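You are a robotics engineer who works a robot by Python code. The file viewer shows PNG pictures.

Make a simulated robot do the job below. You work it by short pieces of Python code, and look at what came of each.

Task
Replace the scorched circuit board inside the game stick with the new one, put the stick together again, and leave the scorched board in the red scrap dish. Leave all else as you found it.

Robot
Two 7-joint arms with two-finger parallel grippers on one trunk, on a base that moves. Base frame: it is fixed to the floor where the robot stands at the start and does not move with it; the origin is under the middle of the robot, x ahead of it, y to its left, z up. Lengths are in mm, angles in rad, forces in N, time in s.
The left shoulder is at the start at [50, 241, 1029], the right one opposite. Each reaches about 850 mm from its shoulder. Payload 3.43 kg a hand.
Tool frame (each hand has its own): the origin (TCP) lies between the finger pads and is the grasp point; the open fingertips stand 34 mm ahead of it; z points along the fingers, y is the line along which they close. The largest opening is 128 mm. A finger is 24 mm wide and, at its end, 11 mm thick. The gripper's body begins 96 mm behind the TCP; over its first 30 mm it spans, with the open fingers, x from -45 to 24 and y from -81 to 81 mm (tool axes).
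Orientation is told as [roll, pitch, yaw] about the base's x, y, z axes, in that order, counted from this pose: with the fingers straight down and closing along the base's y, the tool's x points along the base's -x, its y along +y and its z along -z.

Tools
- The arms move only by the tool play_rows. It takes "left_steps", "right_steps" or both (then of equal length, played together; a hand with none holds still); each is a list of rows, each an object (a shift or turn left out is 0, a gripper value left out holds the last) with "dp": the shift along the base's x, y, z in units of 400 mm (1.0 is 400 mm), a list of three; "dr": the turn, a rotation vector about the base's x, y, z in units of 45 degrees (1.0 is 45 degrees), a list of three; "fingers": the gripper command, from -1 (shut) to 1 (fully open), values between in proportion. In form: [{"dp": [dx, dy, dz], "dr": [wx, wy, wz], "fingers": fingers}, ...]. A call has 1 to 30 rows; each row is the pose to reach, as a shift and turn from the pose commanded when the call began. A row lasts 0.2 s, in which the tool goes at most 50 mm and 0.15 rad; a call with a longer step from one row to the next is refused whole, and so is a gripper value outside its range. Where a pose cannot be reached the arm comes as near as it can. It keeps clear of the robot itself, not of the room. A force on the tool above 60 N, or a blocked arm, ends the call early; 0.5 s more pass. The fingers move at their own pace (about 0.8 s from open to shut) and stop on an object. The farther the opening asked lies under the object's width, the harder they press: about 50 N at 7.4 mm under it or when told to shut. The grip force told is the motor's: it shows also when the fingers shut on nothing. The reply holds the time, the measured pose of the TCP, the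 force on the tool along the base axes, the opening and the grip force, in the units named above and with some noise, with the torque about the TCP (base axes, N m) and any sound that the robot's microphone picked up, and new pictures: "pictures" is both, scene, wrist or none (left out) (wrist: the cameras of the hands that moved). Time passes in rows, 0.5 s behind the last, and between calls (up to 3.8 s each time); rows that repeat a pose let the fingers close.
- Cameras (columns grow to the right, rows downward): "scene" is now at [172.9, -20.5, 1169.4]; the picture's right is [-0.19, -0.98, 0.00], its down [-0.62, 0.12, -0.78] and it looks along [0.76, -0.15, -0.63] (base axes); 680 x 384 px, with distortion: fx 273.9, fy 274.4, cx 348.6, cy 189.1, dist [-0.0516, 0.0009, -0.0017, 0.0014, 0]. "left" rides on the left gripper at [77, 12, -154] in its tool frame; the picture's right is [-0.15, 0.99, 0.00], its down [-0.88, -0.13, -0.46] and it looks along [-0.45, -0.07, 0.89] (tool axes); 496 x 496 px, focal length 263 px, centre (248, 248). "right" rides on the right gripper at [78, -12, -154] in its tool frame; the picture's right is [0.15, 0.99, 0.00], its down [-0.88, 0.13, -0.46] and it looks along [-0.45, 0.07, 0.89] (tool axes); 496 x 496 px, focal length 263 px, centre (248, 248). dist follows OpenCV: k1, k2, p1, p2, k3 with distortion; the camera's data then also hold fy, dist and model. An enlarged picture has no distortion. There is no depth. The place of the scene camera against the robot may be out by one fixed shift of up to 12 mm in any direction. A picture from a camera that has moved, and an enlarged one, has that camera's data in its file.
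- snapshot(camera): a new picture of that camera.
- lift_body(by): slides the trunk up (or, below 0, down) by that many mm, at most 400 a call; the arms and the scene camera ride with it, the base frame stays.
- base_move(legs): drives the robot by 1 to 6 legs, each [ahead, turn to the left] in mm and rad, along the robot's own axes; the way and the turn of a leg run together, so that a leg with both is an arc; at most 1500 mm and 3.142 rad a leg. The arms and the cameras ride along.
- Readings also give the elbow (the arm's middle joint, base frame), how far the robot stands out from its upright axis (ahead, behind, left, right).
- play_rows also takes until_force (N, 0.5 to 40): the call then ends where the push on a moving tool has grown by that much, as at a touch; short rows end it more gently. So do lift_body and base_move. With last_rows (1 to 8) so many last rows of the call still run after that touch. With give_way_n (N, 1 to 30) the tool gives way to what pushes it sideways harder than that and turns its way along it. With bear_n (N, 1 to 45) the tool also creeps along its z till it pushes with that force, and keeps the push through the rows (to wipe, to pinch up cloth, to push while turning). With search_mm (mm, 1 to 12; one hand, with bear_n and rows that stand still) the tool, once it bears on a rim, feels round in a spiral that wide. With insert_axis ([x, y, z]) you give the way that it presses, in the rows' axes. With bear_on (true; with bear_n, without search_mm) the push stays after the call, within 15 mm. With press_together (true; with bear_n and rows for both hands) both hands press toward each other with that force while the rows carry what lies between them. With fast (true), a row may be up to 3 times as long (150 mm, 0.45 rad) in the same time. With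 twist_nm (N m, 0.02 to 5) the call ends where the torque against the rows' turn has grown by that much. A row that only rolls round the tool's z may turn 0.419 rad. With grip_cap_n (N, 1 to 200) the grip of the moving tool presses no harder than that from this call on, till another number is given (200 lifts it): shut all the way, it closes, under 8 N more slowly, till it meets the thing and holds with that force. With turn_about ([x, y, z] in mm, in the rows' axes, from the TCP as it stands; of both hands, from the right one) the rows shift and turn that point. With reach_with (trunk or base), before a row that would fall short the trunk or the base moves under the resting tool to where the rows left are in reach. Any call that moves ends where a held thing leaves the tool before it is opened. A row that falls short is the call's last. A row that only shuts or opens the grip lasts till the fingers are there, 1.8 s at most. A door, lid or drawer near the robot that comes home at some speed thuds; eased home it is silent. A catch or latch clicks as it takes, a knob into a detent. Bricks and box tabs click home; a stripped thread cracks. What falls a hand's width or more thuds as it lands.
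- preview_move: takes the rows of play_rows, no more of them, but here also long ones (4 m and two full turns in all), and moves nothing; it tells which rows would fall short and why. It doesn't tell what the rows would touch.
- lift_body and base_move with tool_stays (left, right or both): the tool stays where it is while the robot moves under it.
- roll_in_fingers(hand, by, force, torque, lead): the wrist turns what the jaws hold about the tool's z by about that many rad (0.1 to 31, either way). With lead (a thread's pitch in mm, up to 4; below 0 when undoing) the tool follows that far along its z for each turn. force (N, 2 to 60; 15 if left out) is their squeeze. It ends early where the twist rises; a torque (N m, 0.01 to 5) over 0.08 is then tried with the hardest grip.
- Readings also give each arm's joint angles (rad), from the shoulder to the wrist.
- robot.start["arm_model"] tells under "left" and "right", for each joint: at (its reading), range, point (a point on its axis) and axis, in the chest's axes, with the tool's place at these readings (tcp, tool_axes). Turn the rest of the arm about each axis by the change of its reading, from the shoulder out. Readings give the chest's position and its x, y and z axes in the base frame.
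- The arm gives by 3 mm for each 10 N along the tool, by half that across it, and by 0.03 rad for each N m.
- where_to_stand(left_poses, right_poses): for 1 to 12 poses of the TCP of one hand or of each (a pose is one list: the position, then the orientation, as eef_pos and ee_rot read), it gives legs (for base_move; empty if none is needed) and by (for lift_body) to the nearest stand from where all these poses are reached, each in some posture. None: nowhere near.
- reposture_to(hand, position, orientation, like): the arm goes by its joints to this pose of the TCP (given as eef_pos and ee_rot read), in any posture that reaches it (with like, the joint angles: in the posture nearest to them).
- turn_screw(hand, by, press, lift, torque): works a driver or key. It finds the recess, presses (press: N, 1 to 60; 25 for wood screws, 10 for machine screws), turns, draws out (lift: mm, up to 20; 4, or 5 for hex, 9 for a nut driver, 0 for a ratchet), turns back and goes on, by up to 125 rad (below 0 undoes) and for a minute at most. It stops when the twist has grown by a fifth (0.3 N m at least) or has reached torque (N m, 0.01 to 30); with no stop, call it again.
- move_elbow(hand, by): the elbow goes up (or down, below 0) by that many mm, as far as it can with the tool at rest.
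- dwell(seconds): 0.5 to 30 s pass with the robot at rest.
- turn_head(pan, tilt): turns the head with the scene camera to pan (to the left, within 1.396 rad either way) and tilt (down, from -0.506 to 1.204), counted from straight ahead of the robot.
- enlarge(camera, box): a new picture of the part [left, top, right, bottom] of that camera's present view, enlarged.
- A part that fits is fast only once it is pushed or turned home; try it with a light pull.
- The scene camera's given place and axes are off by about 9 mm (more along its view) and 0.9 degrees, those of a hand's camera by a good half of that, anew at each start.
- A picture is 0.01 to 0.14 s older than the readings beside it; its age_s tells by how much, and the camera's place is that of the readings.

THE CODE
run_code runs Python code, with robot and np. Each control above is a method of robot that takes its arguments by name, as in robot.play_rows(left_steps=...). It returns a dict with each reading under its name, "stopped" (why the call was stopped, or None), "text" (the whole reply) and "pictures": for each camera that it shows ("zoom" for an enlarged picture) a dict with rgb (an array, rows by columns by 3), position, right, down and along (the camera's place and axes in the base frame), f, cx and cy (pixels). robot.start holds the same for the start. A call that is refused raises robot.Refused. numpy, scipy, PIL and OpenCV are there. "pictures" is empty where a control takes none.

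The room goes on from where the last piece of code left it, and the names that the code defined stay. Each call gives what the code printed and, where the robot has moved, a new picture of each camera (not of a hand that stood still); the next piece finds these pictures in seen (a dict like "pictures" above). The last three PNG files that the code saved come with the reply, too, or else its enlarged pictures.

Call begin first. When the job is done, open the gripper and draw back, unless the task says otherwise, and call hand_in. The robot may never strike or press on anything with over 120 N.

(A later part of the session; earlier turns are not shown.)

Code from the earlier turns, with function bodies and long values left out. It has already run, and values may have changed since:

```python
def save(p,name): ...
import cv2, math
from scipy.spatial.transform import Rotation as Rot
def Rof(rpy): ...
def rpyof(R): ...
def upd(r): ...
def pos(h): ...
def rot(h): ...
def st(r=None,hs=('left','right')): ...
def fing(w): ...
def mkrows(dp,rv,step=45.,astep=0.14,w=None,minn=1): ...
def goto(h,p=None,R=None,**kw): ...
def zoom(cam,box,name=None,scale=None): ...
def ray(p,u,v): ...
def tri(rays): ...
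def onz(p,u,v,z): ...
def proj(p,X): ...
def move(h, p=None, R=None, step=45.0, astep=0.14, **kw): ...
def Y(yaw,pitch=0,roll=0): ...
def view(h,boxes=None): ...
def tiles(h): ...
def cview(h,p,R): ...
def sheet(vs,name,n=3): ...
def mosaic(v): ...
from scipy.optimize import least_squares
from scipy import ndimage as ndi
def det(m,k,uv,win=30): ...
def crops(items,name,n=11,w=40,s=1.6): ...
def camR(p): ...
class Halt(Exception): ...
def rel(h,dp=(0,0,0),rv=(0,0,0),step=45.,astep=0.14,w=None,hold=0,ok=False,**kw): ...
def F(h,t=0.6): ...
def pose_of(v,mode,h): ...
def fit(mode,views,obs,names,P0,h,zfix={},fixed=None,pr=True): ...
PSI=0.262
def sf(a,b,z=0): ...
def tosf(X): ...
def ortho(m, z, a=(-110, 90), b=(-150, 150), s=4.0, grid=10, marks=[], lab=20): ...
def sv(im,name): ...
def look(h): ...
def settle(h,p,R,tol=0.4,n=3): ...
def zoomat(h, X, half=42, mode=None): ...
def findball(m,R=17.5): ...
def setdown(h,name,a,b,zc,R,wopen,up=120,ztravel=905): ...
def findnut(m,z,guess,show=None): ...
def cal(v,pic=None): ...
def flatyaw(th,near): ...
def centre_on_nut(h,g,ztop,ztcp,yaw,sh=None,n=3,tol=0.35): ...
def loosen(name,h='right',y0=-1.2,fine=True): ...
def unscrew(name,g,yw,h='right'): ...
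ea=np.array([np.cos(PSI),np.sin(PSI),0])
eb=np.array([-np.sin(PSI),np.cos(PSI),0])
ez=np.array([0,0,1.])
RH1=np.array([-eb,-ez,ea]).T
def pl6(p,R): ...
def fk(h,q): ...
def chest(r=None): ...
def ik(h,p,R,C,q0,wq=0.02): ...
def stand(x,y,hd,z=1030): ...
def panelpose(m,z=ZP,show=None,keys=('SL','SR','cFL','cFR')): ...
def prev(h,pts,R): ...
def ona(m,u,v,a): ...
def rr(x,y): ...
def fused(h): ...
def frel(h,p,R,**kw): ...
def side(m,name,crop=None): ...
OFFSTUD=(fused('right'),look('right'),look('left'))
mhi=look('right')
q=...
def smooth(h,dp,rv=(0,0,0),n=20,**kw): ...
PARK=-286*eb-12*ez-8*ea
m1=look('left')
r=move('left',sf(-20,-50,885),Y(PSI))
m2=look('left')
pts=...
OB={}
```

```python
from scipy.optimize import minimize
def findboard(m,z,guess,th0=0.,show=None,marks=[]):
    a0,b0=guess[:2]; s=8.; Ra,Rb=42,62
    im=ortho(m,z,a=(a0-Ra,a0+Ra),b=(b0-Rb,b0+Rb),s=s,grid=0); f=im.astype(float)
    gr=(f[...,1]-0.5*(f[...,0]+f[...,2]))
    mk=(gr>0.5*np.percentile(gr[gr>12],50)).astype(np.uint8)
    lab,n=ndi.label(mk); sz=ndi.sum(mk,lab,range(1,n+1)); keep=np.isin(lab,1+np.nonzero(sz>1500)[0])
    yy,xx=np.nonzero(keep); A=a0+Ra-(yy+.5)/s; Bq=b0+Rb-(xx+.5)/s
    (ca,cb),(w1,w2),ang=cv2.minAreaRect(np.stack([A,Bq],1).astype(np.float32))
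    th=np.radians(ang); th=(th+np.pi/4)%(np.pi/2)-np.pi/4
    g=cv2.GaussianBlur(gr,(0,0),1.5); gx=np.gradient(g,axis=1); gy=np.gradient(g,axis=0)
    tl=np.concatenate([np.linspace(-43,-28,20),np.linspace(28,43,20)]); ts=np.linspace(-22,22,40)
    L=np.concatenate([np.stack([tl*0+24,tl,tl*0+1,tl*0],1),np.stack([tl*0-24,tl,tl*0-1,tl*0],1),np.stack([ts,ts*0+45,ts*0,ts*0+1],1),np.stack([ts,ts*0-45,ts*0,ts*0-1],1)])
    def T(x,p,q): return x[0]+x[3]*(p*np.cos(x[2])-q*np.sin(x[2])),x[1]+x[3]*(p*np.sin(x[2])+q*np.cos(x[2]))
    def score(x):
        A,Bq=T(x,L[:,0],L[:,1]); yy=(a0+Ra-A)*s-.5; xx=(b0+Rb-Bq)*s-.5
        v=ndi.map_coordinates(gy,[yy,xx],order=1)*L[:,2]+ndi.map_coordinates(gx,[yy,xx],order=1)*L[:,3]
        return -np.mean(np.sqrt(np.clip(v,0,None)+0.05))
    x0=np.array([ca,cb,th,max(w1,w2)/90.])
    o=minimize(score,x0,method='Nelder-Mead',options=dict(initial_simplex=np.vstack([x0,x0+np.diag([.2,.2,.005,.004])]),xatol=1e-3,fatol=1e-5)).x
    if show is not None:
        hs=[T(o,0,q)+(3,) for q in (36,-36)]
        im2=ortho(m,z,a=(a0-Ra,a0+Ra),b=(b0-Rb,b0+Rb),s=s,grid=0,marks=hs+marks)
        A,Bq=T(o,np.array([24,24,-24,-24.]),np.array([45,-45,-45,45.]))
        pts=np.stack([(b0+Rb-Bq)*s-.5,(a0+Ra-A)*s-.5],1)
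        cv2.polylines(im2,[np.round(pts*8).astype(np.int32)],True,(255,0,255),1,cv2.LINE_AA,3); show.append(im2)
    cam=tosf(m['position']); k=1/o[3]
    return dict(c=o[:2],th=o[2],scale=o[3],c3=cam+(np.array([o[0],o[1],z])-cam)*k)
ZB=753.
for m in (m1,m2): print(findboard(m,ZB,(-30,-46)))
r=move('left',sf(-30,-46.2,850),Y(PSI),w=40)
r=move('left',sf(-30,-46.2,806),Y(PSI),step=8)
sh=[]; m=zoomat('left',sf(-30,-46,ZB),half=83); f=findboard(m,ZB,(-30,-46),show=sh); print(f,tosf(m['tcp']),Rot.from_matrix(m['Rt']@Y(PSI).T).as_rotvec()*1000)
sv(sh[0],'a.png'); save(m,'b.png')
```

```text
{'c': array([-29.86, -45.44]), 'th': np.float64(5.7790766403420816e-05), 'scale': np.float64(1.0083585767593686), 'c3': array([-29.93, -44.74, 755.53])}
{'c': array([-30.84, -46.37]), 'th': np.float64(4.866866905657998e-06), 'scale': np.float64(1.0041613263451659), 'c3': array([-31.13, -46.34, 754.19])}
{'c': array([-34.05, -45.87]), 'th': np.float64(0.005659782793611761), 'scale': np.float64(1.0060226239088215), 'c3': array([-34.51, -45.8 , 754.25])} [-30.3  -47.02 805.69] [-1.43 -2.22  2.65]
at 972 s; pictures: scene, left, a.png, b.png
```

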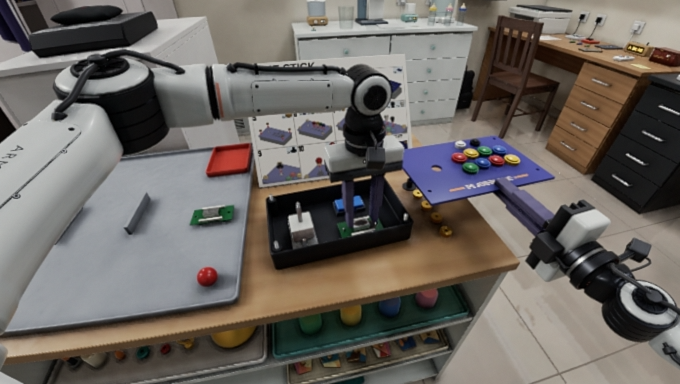

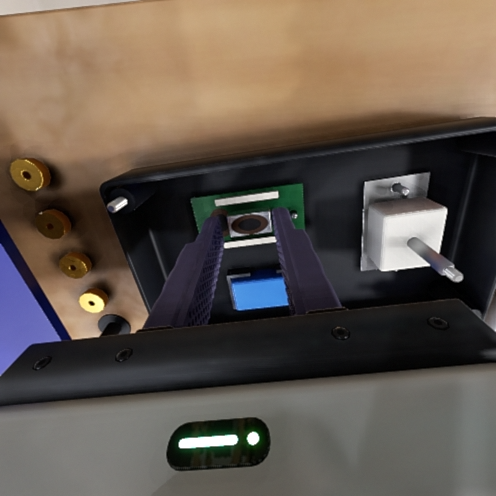

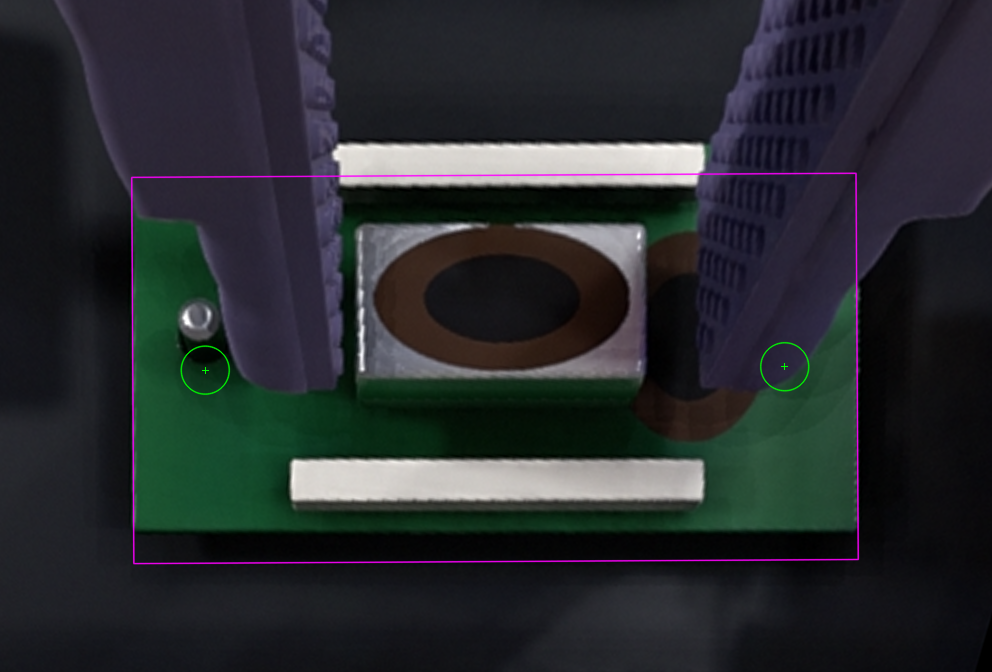

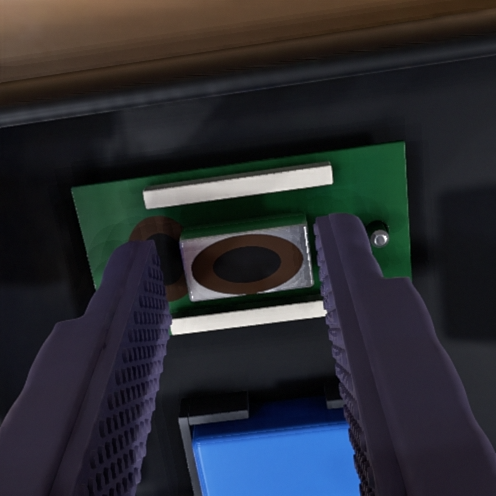

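```python
import inspect
def findboard(m,z,guess,th0=0.,show=None,marks=[],front=True):
    a0,b0=guess[:2]; s=8.; Ra,Rb=42,62
    im=ortho(m,z,a=(a0-Ra,a0+Ra),b=(b0-Rb,b0+Rb),s=s,grid=0); f=im.astype(float)
    gr=(f[...,1]-0.5*(f[...,0]+f[...,2]))
    mk=(gr>0.5*np.percentile(gr[gr>12],50)).astype(np.uint8)
    lab,n=ndi.label(mk); sz=ndi.sum(mk,lab,range(1,n+1)); keep=np.isin(lab,1+np.nonzero(sz>1500)[0])
    yy,xx=np.nonzero(keep); A=a0+Ra-(yy+.5)/s; Bq=b0+Rb-(xx+.5)/s
    (ca,cb),(w1,w2),ang=cv2.minAreaRect(np.stack([A,Bq],1).astype(np.float32))
    th=np.radians(ang); th=(th+np.pi/4)%(np.pi/2)-np.pi/4
    sc0=max(w1,w2)/90.
    if front:
        d=24*sc0-min(w1,w2)/2; ca+=d*np.cos(th); cb+=d*np.sin(th)
    g=cv2.GaussianBlur(gr,(0,0),1.5); gx=np.gradient(g,axis=1); gy=np.gradient(g,axis=0)
    tl=np.concatenate([np.linspace(-43,-28,20),np.linspace(28,43,20)]); ts=np.linspace(-22,22,40)
    L=np.concatenate([np.stack([tl*0+24,tl,tl*0+1,tl*0],1),np.stack([tl*0-24,tl,tl*0-1,tl*0],1),np.stack([ts,ts*0+45,ts*0,ts*0+1],1),np.stack([ts,ts*0-45,ts*0,ts*0-1],1)])
    def T(x,p,q): return x[0]+x[3]*(p*np.cos(x[2])-q*np.sin(x[2])),x[1]+x[3]*(p*np.sin(x[2])+q*np.cos(x[2]))
    def score(x):
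        A,Bq=T(x,L[:,0],L[:,1]); yy=(a0+Ra-A)*s-.5; xx=(b0+Rb-Bq)*s-.5
        v=ndi.map_coordinates(gy,[yy,xx],order=1)*L[:,2]+ndi.map_coordinates(gx,[yy,xx],order=1)*L[:,3]
        return -np.mean(np.sqrt(np.clip(v,0,None)+0.05))
    x0=np.array([ca,cb,th,sc0])
    o=minimize(score,x0,method='Nelder-Mead',options=dict(initial_simplex=np.vstack([x0,x0+np.diag([.2,.2,.005,.004])]),xatol=1e-3,fatol=1e-5)).x
    if show is not None:
        hs=[T(o,0,q)+(3,) for q in (36,-36)]
        im2=ortho(m,z,a=(a0-Ra,a0+Ra),b=(b0-Rb,b0+Rb),s=s,grid=0,marks=hs+marks)
        A,Bq=T(o,np.array([24,24,-24,-24.]),np.array([45,-45,-45,45.]))
        pts=np.stack([(b0+Rb-Bq)*s-.5,(a0+Ra-A)*s-.5],1)
        cv2.polylines(im2,[np.round(pts*8).astype(np.int32)],True,(255,0,255),1,cv2.LINE_AA,3); show.append(im2)
    cam=tosf(m['position']); k=1/o[3]
    return dict(c=o[:2],th=round(float(o[2]),4),scale=round(float(o[3]),4),c3=cam+(np.array([o[0],o[1],z])-cam)*k)
ZB=754.
f=findboard(m,ZB,(-30,-46)); print(f)
r=rel('left',sf(*f['c'],790.5)-m['tcp'],Rot.from_matrix(Y(PSI+f['th'])@m['Rt'].T).as_rotvec(),step=1.0,until_force=2.5); print(r['stopped'],F('left'))
sh=[]; m=zoomat('left',sf(-30,-46,ZB),half=83); f=findboard(m,ZB,(-30,-46),show=sh); print(f,tosf(m['tcp']))
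r=rel('left',w=0,grip_cap_n=25,hold=5); st(hs=['left']); print(F('left',1))
mold=zoomat('left',sf(-30,-46,ZB),half=83); f=findboard(mold,ZB,(-30,-46),show=sh); print(f,tosf(mold['tcp']))
sv(np.vstack(sh),'a.png')
```

```text
{'c': array([-30.62, -45.81]), 'th': -0.0, 'scale': 1.0028, 'c3': array([-30.84, -45.78, 754.57])}
None (array([-0.6,  0.6,  0.6]), array([-0.02, -0.03,  0.02]))
{'c': array([-31.19, -45.94]), 'th': -0.0, 'scale': 1.0, 'c3': array([-31.19, -45.94, 754.  ])} [-29.98 -45.19 790.11]
left p [674.8, -137.0, 789.8] rpy [-0.003, 0.002, 0.257] F [-0.7, -0.2, 0.0] M [0.01, 0.04, -0.04] w 33.1 g 24.4
t 978.5 stopped None ["left joints allow a turn about the tool's z of: [4.363, -1.571]"]
(array([ 0.2, -0.5,  0.1]), array([ 0.01, -0.02, -0.01]))
{'c': array([-31.36, -46.22]), 'th': -0.0032, 'scale': 0.9977, 'c3': array([-31.18, -46.25, 753.56])} [-29.73 -45.91 789.67]
at 980 s; pictures: scene, left, a.png
```

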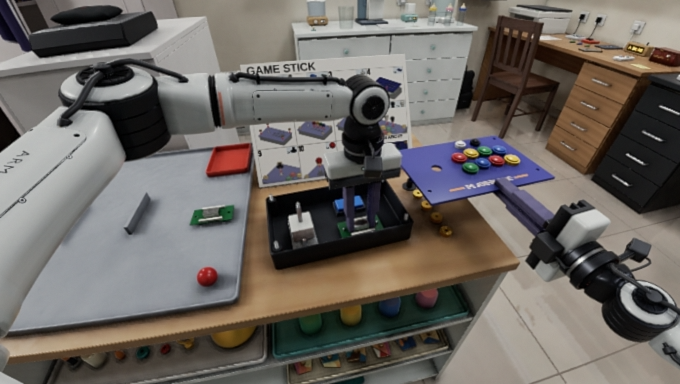

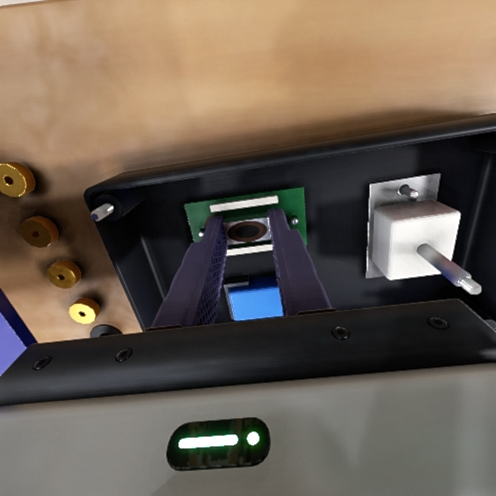

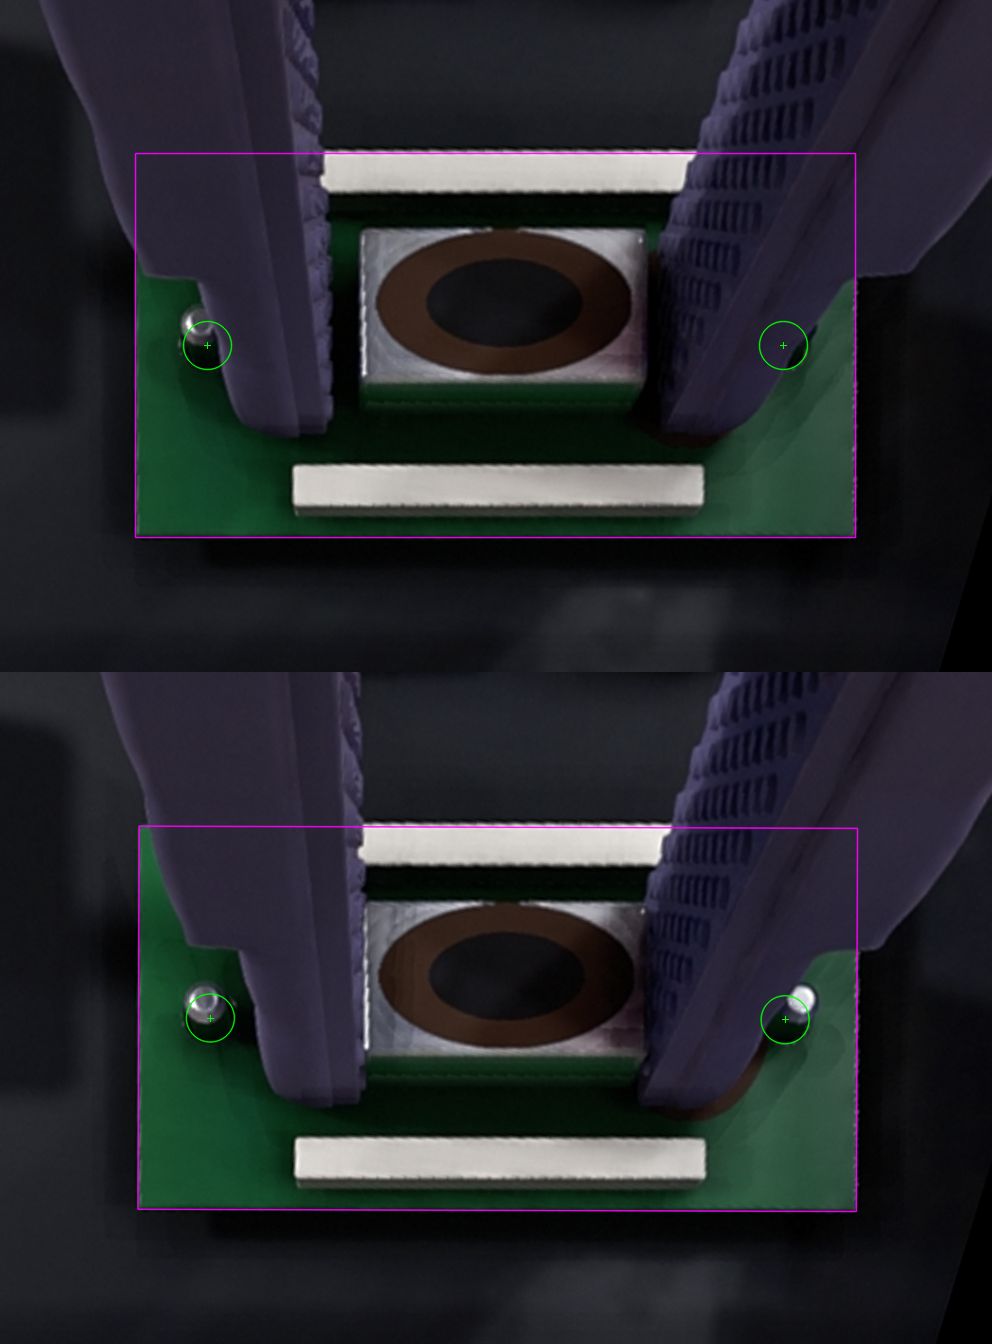

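```python
REF0=look('left')
for d in (1.5,2,8):
    r=rel('left',[0,0,d],step=0.5,until_force=5); print(r['stopped'],tosf(pos('left')),F('left',0.6),[l for l in r['text'].split('\n') if 'sound' in l or 'heard' in l])
    if r['stopped']: break
REF1=look('left')
sh=[]; m=zoomat('left',sf(-30,-46,ZB+10),half=83); f=findboard(m,m['tcp'][2]-35.9,(-30,-46),show=sh); print(f,tosf(m['tcp']))
sv(sh[0],'a.png')
```

```text
None [-31.19 -46.04 790.2 ] (array([-0.4,  0. ,  0.6]), array([ 0.03,  0.  , -0.02])) []
None [-30.13 -44.78 793.  ] (array([-0.3,  0.4, -1.3]), array([-0.01, -0.01, -0.05])) []
None [-31.16 -45.53 802.4 ] (array([ 0. , -0.3, -0.2]), array([-0.04,  0.03, -0.03])) []
{'c': array([-32.63, -45.81]), 'th': -0.0015, 'scale': 0.9997, 'c3': array([-32.61, -45.82, 765.84])} [-31.11 -45.5  801.79]
at 988 s; pictures: scene, left, a.png
```

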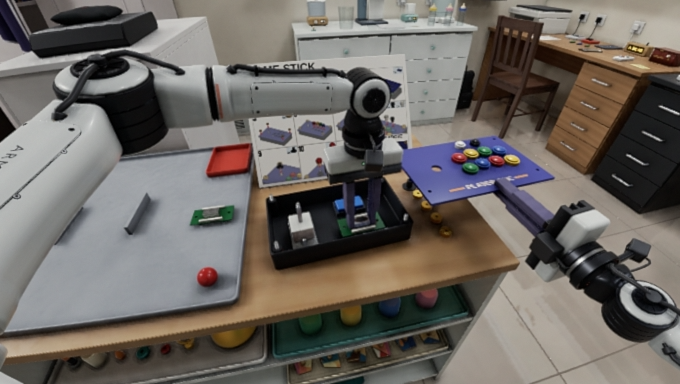

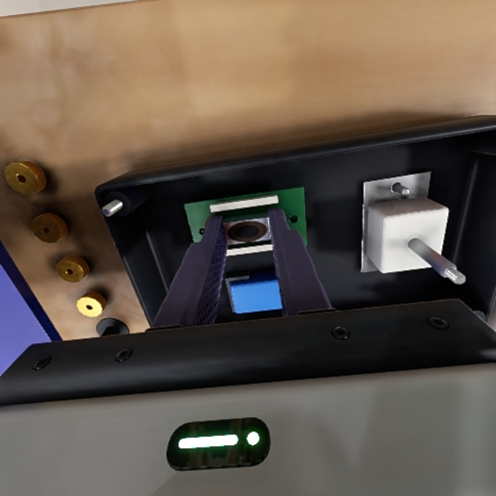

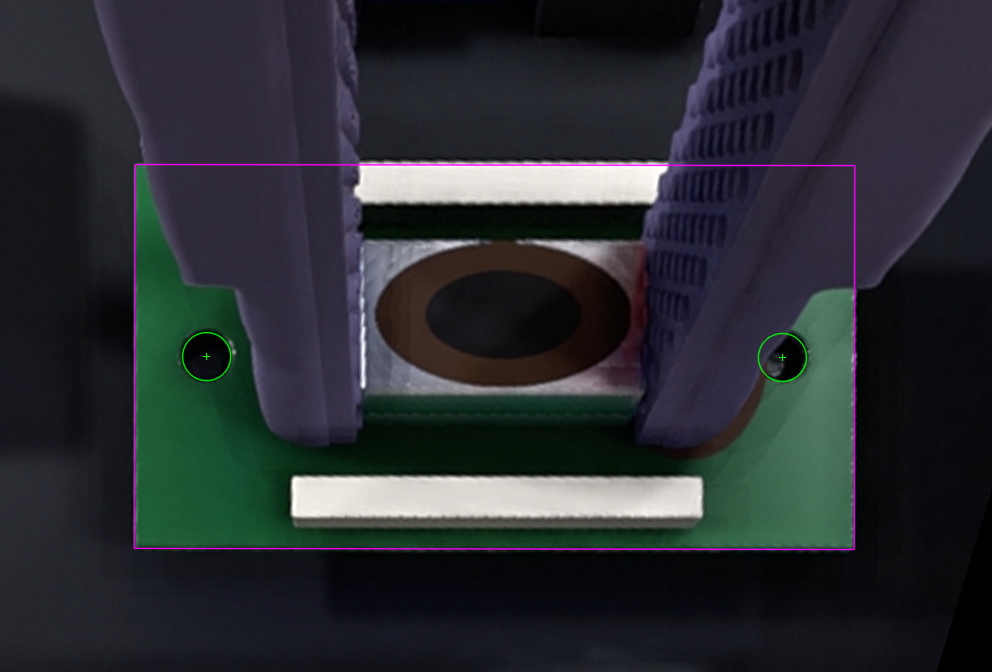

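```python
r=rel('left',[0,0,115],step=15)
setdown('left','old',10,350,788.5,Y(PSI),44,up=70,ztravel=915)
NB=(98.4,262)
r=move('left',sf(*NB,850),Y(PSI-0.08),w=41)
sh=[]; m=zoomat('left',sf(*NB,752),half=70); f=findboard(m,752.5,NB,show=sh); print(f,tosf(m['tcp']))
sv(sh[0],'a.png')
```

```text
old stop True [ 12.55 350.25 783.8 ] [-1.1  0.4  0.5]
{'c': array([ 98.6 , 262.25]), 'th': -0.0794, 'scale': 1.0087, 'c3': array([ 97.94, 262.43, 754.66])} [ 99.47 263.9  848.59]
at 1004 s; pictures: scene, left, a.png
```

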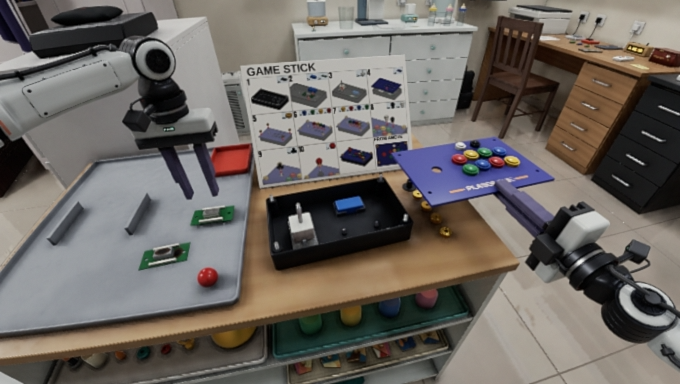

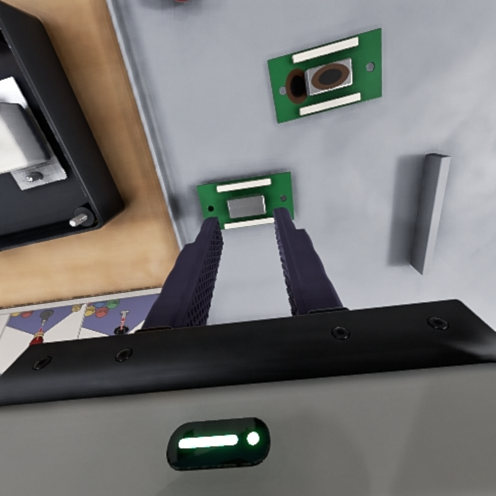

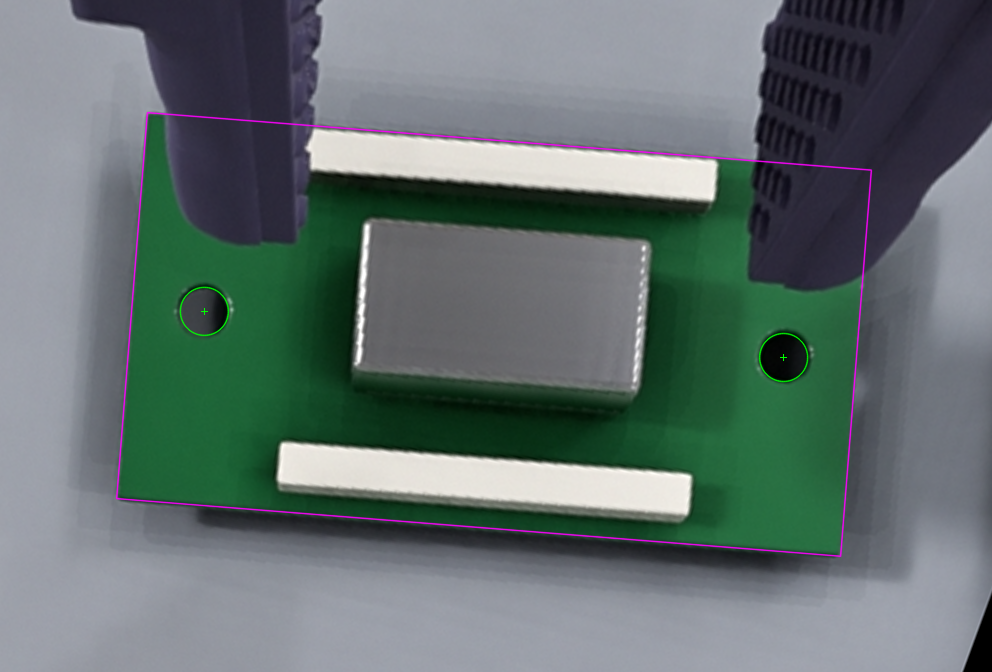

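```python
r=rel('left',sf(*f['c3'][:2],806)-m['tcp'],Rot.from_matrix(Y(PSI+f['th'])@m['Rt'].T).as_rotvec(),step=8)
m=zoomat('left',sf(*NB,752),half=83); f=findboard(m,753.5,NB); print(f,tosf(m['tcp']))
r=rel('left',sf(f['c3'][0]+0.8,f['c3'][1],790)-m['tcp'],Rot.from_matrix(Y(PSI+f['th'])@m['Rt'].T).as_rotvec(),step=1.0,until_force=2.5); print(r['stopped'],F('left'))
sh=[]; m=zoomat('left',sf(*NB,752),half=83); f=findboard(m,753.5,NB,show=sh); print(f,tosf(m['tcp']))
print('in hand',m['Rt'].T@(sf(*f['c3'])-m['tcp']))
sv(sh[0],'a.png')
```

```text
{'c': array([ 96.73, 261.55]), 'th': -0.0807, 'scale': 1.0029, 'c3': array([ 96.5 , 261.6 , 754.11])} [ 95.98 261.53 807.94]
None (array([-0.5, -0.8, -0.4]), array([-0.02,  0.  ,  0.04]))
{'c': array([ 97.22, 262.45]), 'th': -0.0809, 'scale': 1.0053, 'c3': array([ 96.83, 262.55, 754.51])} [ 99.04 262.52 790.74]
in hand [ 2.21 -0.18 36.23]
at 1010 s; pictures: scene, left, a.png
```

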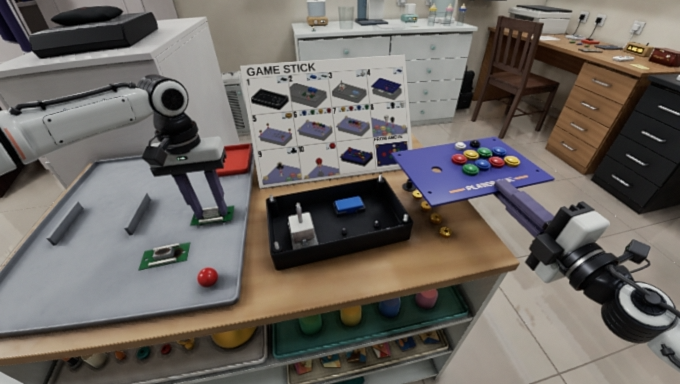

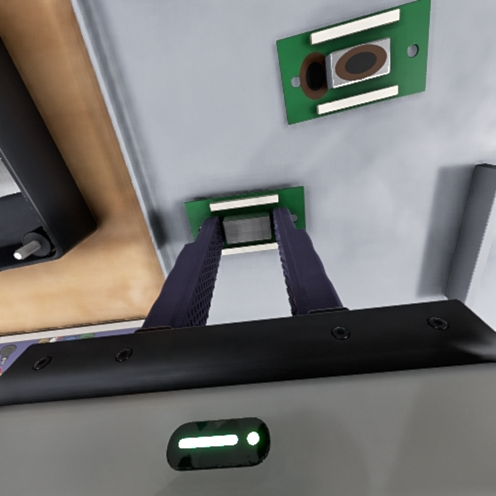

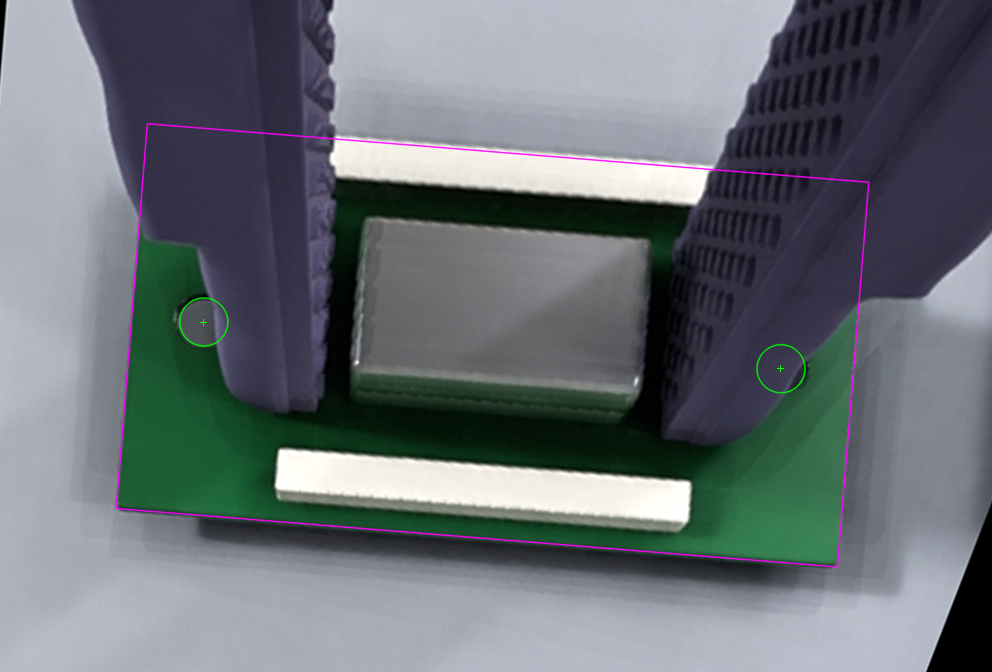

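```python
r=rel('left',-0.6*ea)
r=rel('left',w=0,grip_cap_n=25,hold=5); st(hs=['left'])
r=rel('left',[0,0,12],step=1,until_force=4); print(r['stopped'])
r=rel('left',[0,0,110],step=15)
r=move('left',sf(-30,-46,912),Y(PSI),step=25)
r=move('left',sf(-30,-46,830),Y(PSI),step=12)
mn=look('left')
def inhand(m,dz=35.9):
    # picture as if the hand stood exactly upright at the origin of the stick frame
    k=dict(m); D=Y(PSI)@m['Rt'].T; t=sf(0,0,dz)
    k['position']=t+D@(m['position']-m['tcp']); k['right'],k['down'],k['along']=D@m['right'],D@m['down'],D@m['along']
    return k
sh=[]
fo=findboard(inhand(REF1),0,(0,0),show=sh); fn=findboard(inhand(mn),0,(0,0),show=sh); print(fo,fn)
sv(np.vstack(sh),'a.png'); save(mn,'b.png')
```

```text
left p [719.0, 192.8, 789.8] rpy [0.001, 0.002, 0.184] F [-0.2, -0.2, -0.5] M [-0.02, 0.02, 0.0] w 32.9 g 22.7
t 1012.4 stopped None ["left joints allow a turn about the tool's z of: [3.665, -2.094]"]
None
{'c': array([-1.45, -0.22]), 'th': 0.0033, 'scale': 0.9993, 'c3': array([-1.39, -0.23, -0.14])} {'c': array([-1.53, -0.37]), 'th': -0.0017, 'scale': 1.0037, 'c3': array([-1.82, -0.32,  0.7 ])}
at 1024 s; pictures: scene, left, a.png, b.png
```

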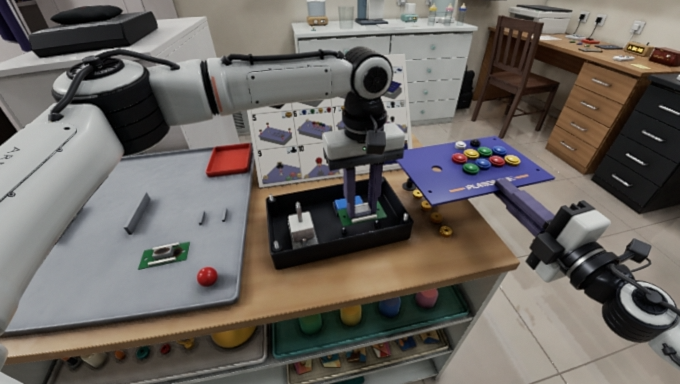

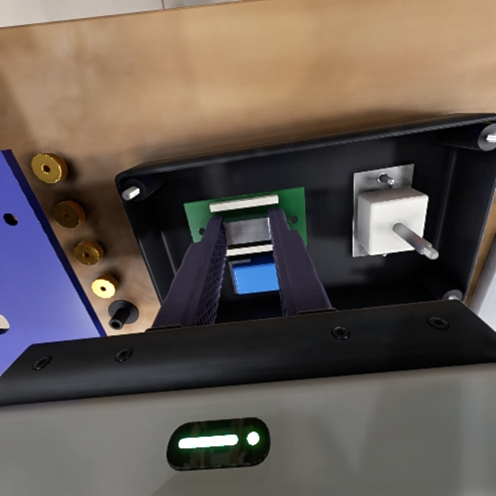

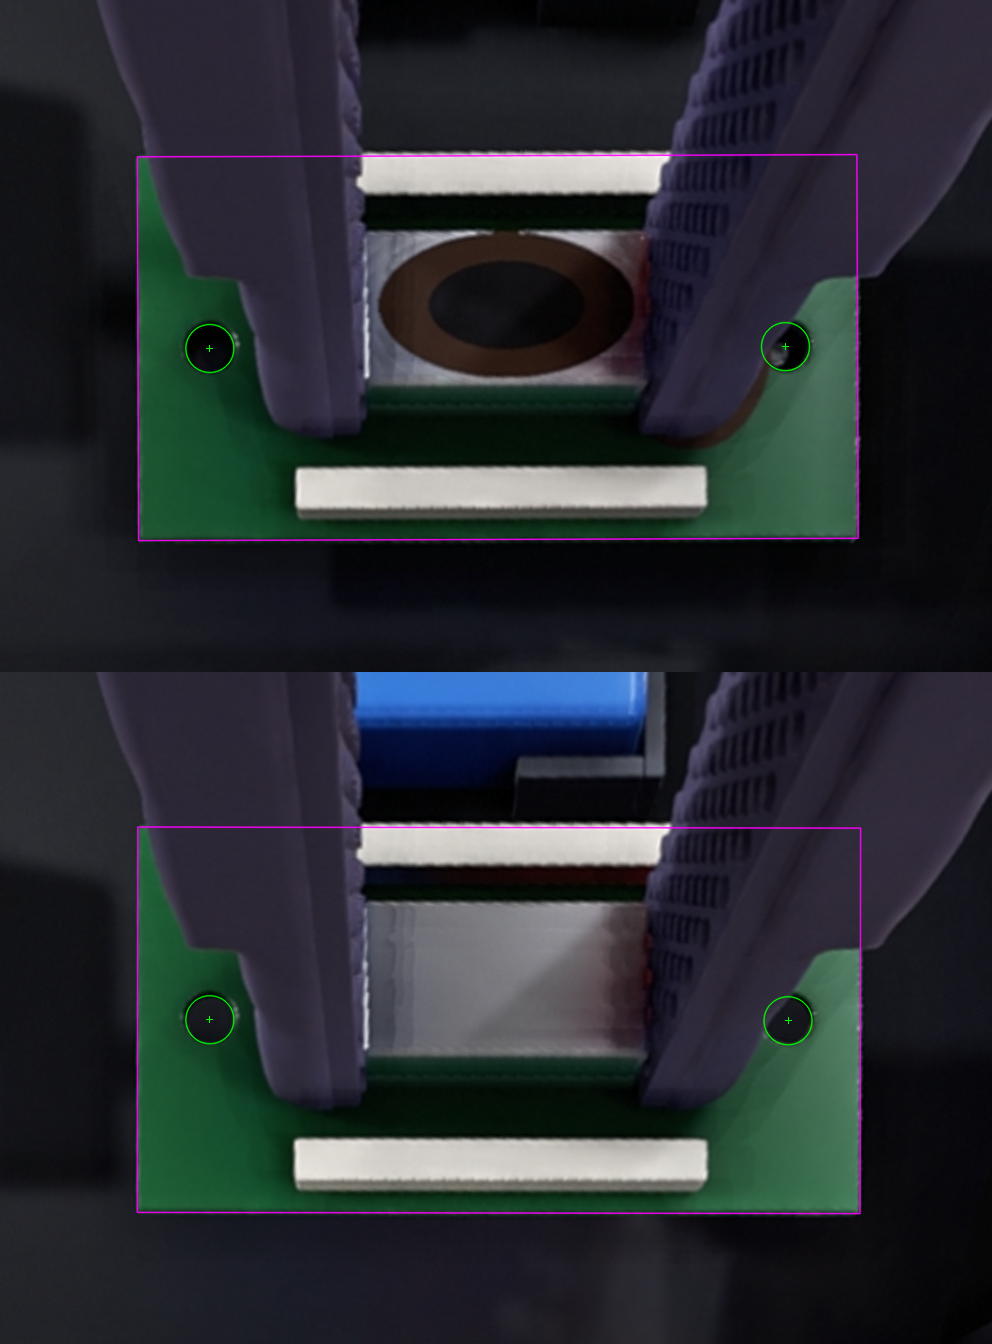

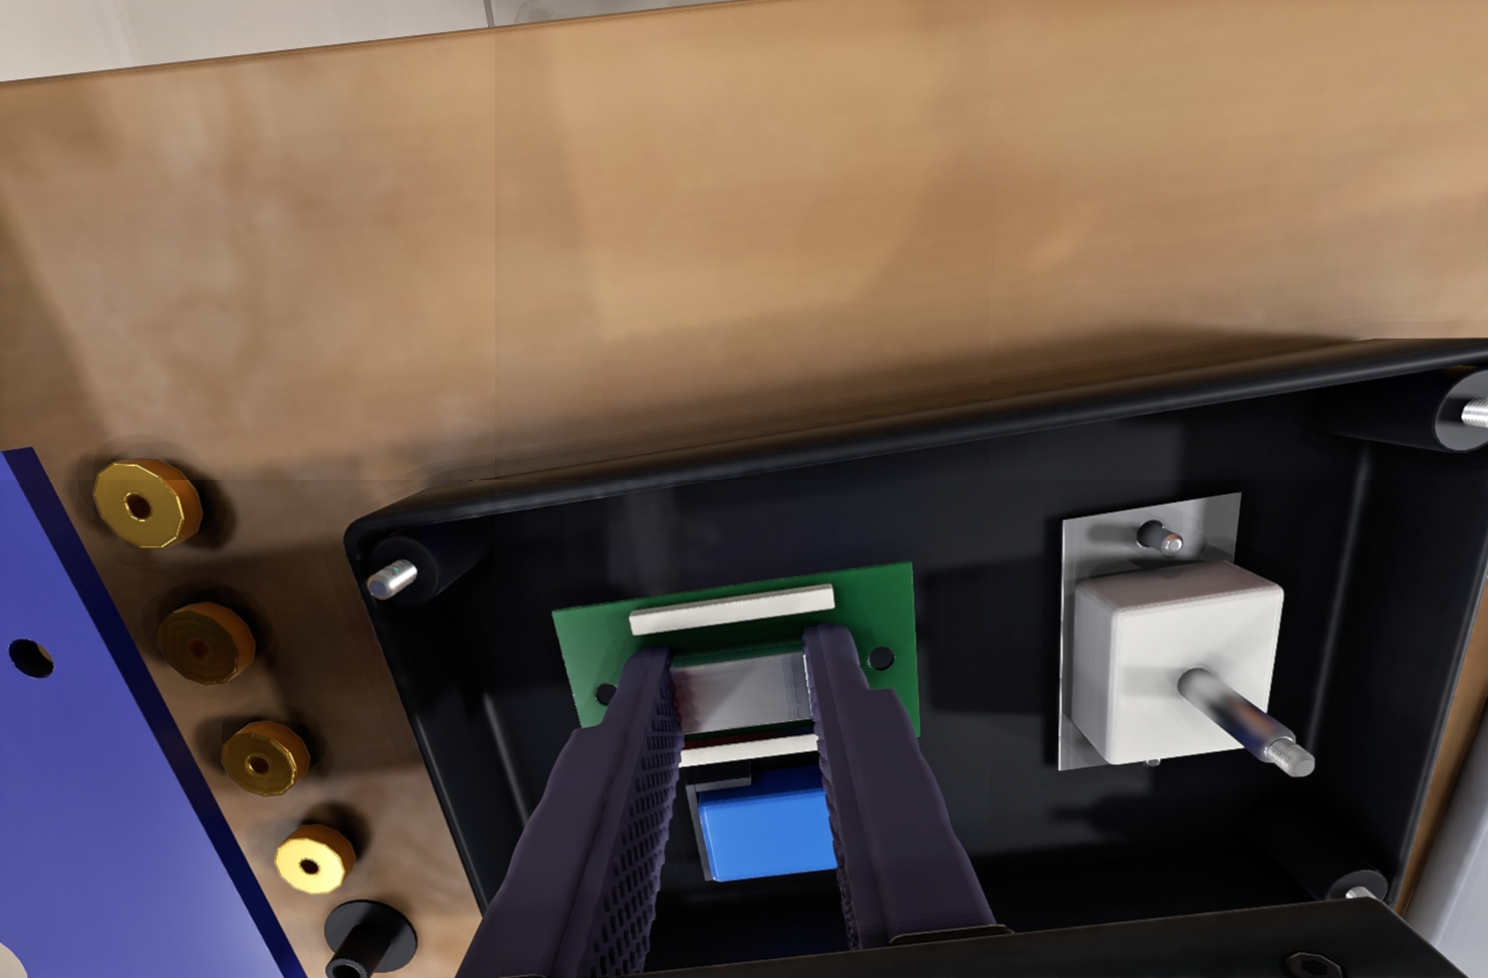

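```python
def track(ref,cur,X,half=22,search=16):
    # find in cur the patch that ref shows at 3D point X (patch warped as a small plane facing ref)
    q0=proj(ref,X); n=ref['along']
    def back(u,v):
        o,d=ray(ref,u,v); return o+d*((X-o)@n)/(d@n)
    q1=proj(cur,X); J=np.stack([proj(cur,back(q0[0]+10,q0[1]))-q1,proj(cur,back(q0[0],q0[1]+10))-q1],1)/10
    g=lambda m: cv2.cvtColor(m['rgb'],cv2.COLOR_RGB2GRAY).astype(np.float32)
    ax=np.arange(-half,half+1); U,V=np.meshgrid(ax,ax)
    T=cv2.remap(g(ref),(q0[0]-.5+U).astype(np.float32),(q0[1]-.5+V).astype(np.float32),cv2.INTER_CUBIC)
    ax=np.arange(-half-search,half+search+1); U,V=np.meshgrid(ax,ax)
    I=cv2.remap(g(cur),(q1[0]-.5+J[0,0]*U+J[0,1]*V).astype(np.float32),(q1[1]-.5+J[1,0]*U+J[1,1]*V).astype(np.float32),cv2.INTER_CUBIC)
    c=cv2.matchTemplate(I,T,cv2.TM_CCOEFF_NORMED); j=np.unravel_index(c.argmax(),c.shape)
    if min(j)==0 or max(j)==2*search: return None,0
    dy=0.5*(c[j[0]-1,j[1]]-c[j[0]+1,j[1]])/(c[j[0]-1,j[1]]-2*c[j]+c[j[0]+1,j[1]]); dx=0.5*(c[j[0],j[1]-1]-c[j[0],j[1]+1])/(c[j[0],j[1]-1]-2*c[j]+c[j[0],j[1]+1])
    return q1+J@np.array([j[1]+dx-search,j[0]+dy-search]),float(c[j])
def relocate(ref,cur,Xs,pr=True,**kw):
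    # hand pose of cur in the frame of ref's reading
    ob=[]
    for X in Xs:
        q,c=track(ref,cur,X,**kw)
        if q is not None and c>0.7: ob.append((X,q,c))
    def mk(x):
        D=Rot.from_rotvec(x[3:]/1000).as_matrix(); k=dict(cur); k['tcp']=cur['tcp']+x[:3]; k['Rt']=D@cur['Rt']
        k['position']=k['tcp']+D@(cur['position']-cur['tcp']); k['right'],k['down'],k['along']=D@cur['right'],D@cur['down'],D@cur['along']; return k
    def res(x):
        k=mk(x); return np.concatenate([np.concatenate([(proj(k,X)-q)/0.5 for X,q,c in ob]),x[:3]/1.5,x[3:]/3.0])
    s=least_squares(res,np.zeros(6),loss='soft_l1')
    if pr: print('  reloc n',len(ob),'corr',s.x,'res px',(np.abs(s.fun[:-6]).reshape(-1,2).max(1)*0.5).round(1))
    return mk(s.x)
ft=[(1062,519,746),(1241,492,746),(1058,770,746),(1171,544,758),(1300,763,832),(380,586,806),(135,506,753),(258,765,753),(309,866,753),(1078,590,775),(1280,590,775)]
X0=[onz(mn,*f_) for f_ in ft]
r=rel('left',REF0['tcp']+[0,0,11]-mn['tcp'],Rot.from_matrix(REF0['Rt']@mn['Rt'].T).as_rotvec(),step=4,until_force=2.5); print(r['stopped'])
mc=look('left'); k=relocate(REF0,mc,X0)
print('to go',REF0['tcp']-k['tcp'],Rot.from_matrix(REF0['Rt']@k['Rt'].T).as_rotvec()*1000)
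k1=relocate(REF0,REF1,X0); print('REF1',REF0['tcp']-k1['tcp'])
crops([(REF0,proj(REF0,X),'r') for X in X0]+[(k,proj(k,X),'c') for X in X0],'a.png',n=len(X0))
```

```text
None
  reloc n 11 corr [ 0.67  0.14 -0.32  0.77 -0.34 -0.02] res px [0.2 0.2 0.3 0.4 0.9 0.3 0.2 0.1 0.1 2.  0.4]
to go [ -0.34   0.32 -11.18] [-1.09 -6.09 -4.46]
  reloc n 11 corr [ 0.14 -0.61 -0.69  1.26 -0.61 -1.27] res px [0.2 0.2 0.4 0.5 1.  0.4 0.1 0.2 0.1 2.1 0.5]
REF1 [  1.25   0.53 -11.43]
at 1026 s; pictures: scene, left, a.png
```

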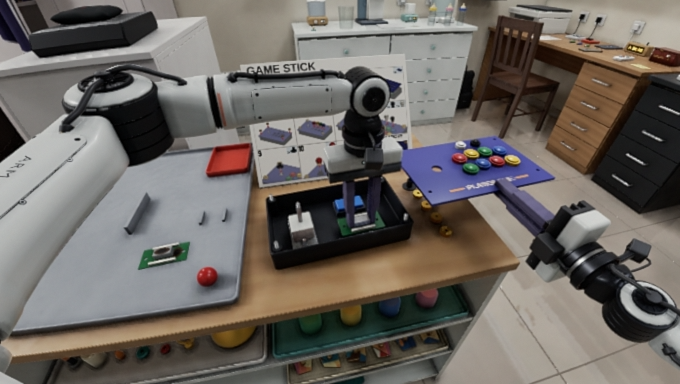

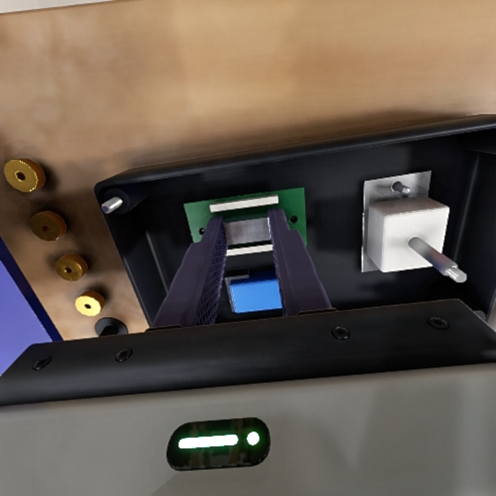

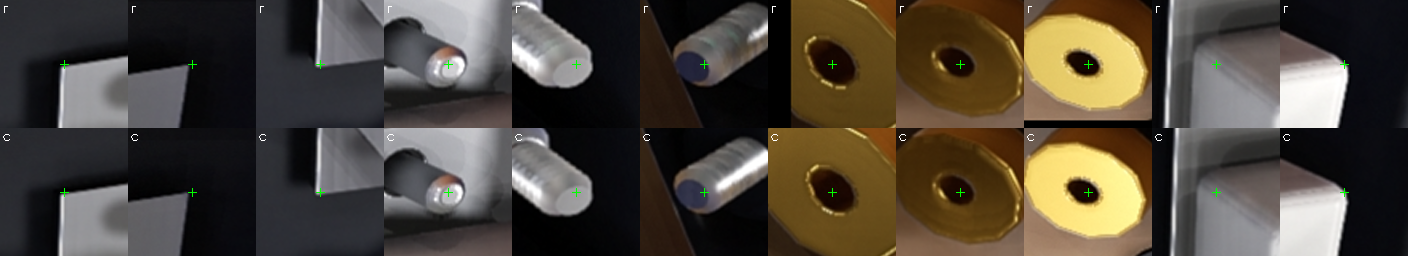

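```python
d=REF0['tcp']-k['tcp']
r=rel('left',[d[0],d[1],-2],Rot.from_matrix(REF0['Rt']@k['Rt'].T).as_rotvec()*0.7,step=1,until_force=3)
r=rel('left',[0,0,-12],step=0.5,until_force=3); st(hs=['left']); print(F('left',1))
mc=look('left'); k=relocate(REF0,mc,X0)
print('to go',REF0['tcp']-k['tcp'],Rot.from_matrix(REF0['Rt']@k['Rt'].T).as_rotvec()*1000)
sh=[]; print(findboard(REF0,ZB,(-30,-46),show=sh),findboard(k,ZB,(-30,-46),show=sh)); sv(np.vstack(sh),'a.png')
```

```text
left p [674.5, -136.2, 788.6] rpy [-0.001, 0.001, 0.252] F [0.5, 0.1, 0.5] M [0.04, -0.02, 0.06] w 32.9 g 22.8
t 1032.8 stopped stopped in row 24 (left hand): the force on the tool changed by as much as was asked; the commanded pose now lies on the row's line, as far along as the tool got ["left joints allow a turn about the tool's z of: [4.363, -1.571]", "stopped in row 24 (left hand): the force on the tool changed by as much as was asked; the commanded pose now lies on the row's line, as far along as the tool got"]
(array([3.1, 0.1, 1.2]), array([ 0.04, -0.07,  0.08]))
  reloc n 11 corr [ 0.28 -0.95 -0.29 -0.57  0.31 -0.69] res px [0.1 0.3 0.  0.1 0.1 0.2 0.1 0.  0.1 0.6 0.1]
to go [0.55 0.07 0.93] [-1.49  3.31  1.6 ]
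{'c': array([-31.38, -46.24]), 'th': -0.0034, 'scale': 0.9976, 'c3': array([-31.19, -46.28, 753.54])} {'c': array([-32.13, -46.2 ]), 'th': -0.0103, 'scale': 0.9968, 'c3': array([-31.88, -46.25, 753.4 ])}
at 1034 s; pictures: scene, left, a.png
```

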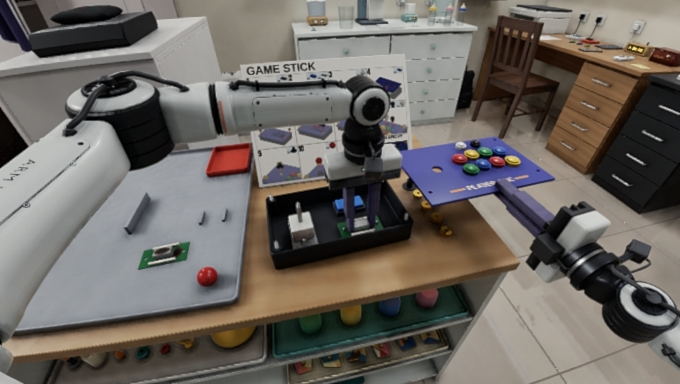

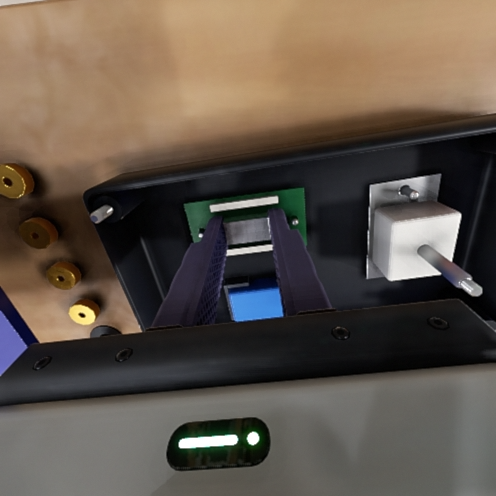

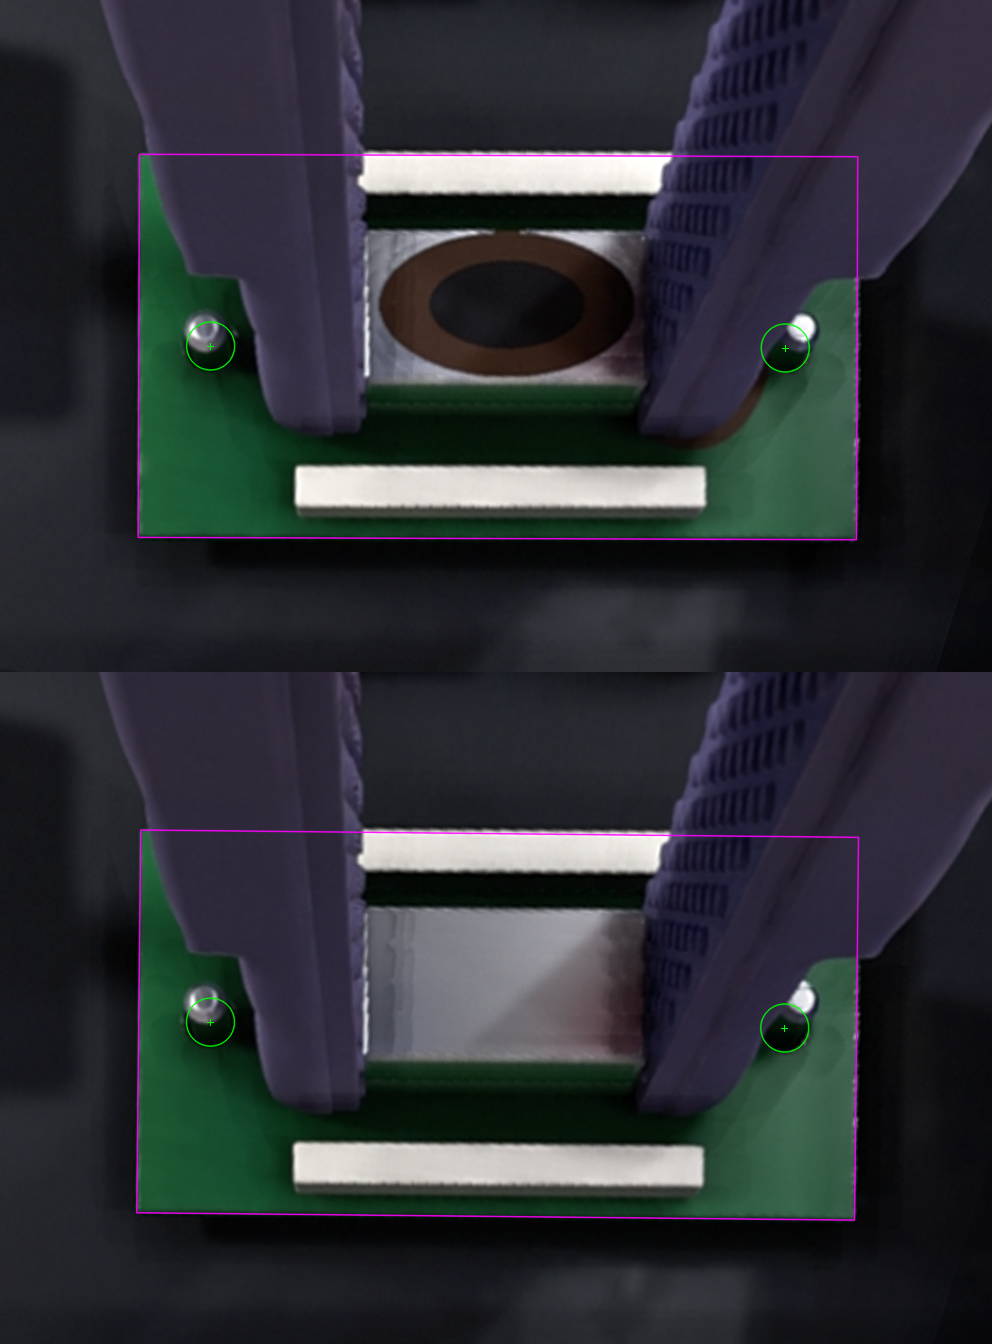

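```python
r=rel('left',0.7*ea,[0,0,0.005]); 
r=rel('left',[0,0,-3],step=0.3,until_force=5); print(r['stopped'] is not None,tosf(pos('left')),F('left'))
r=rel('left',w=40,hold=4)
r=rel('left',[0,0,20],step=2,until_force=3); print(r['stopped'])
r=rel('left',[0,0,80],step=15,w=60)
r=move('left',sf(-20,-50,885),Y(PSI),w=128); m3=look('left')
sh=[]; print(findboard(m2,ZB,(-30,-46),show=sh),findboard(m3,ZB,(-30,-46),show=sh)); sv(np.vstack(sh),'a.png'); save(m3,'b.png')
```

```text
False [-29.59 -44.71 788.6 ] (array([ 0.8, -0.6,  3.8]), array([0.09, 0.04, 0.01]))
None
{'c': array([-31.06, -46.31]), 'th': 0.0, 'scale': 1.0, 'c3': array([-31.06, -46.31, 754.  ])} {'c': array([-30.22, -45.88]), 'th': -0.0057, 'scale': 1.0013, 'c3': array([-30.31, -45.87, 754.38])}
at 1045 s; pictures: scene, left, a.png, b.png
```

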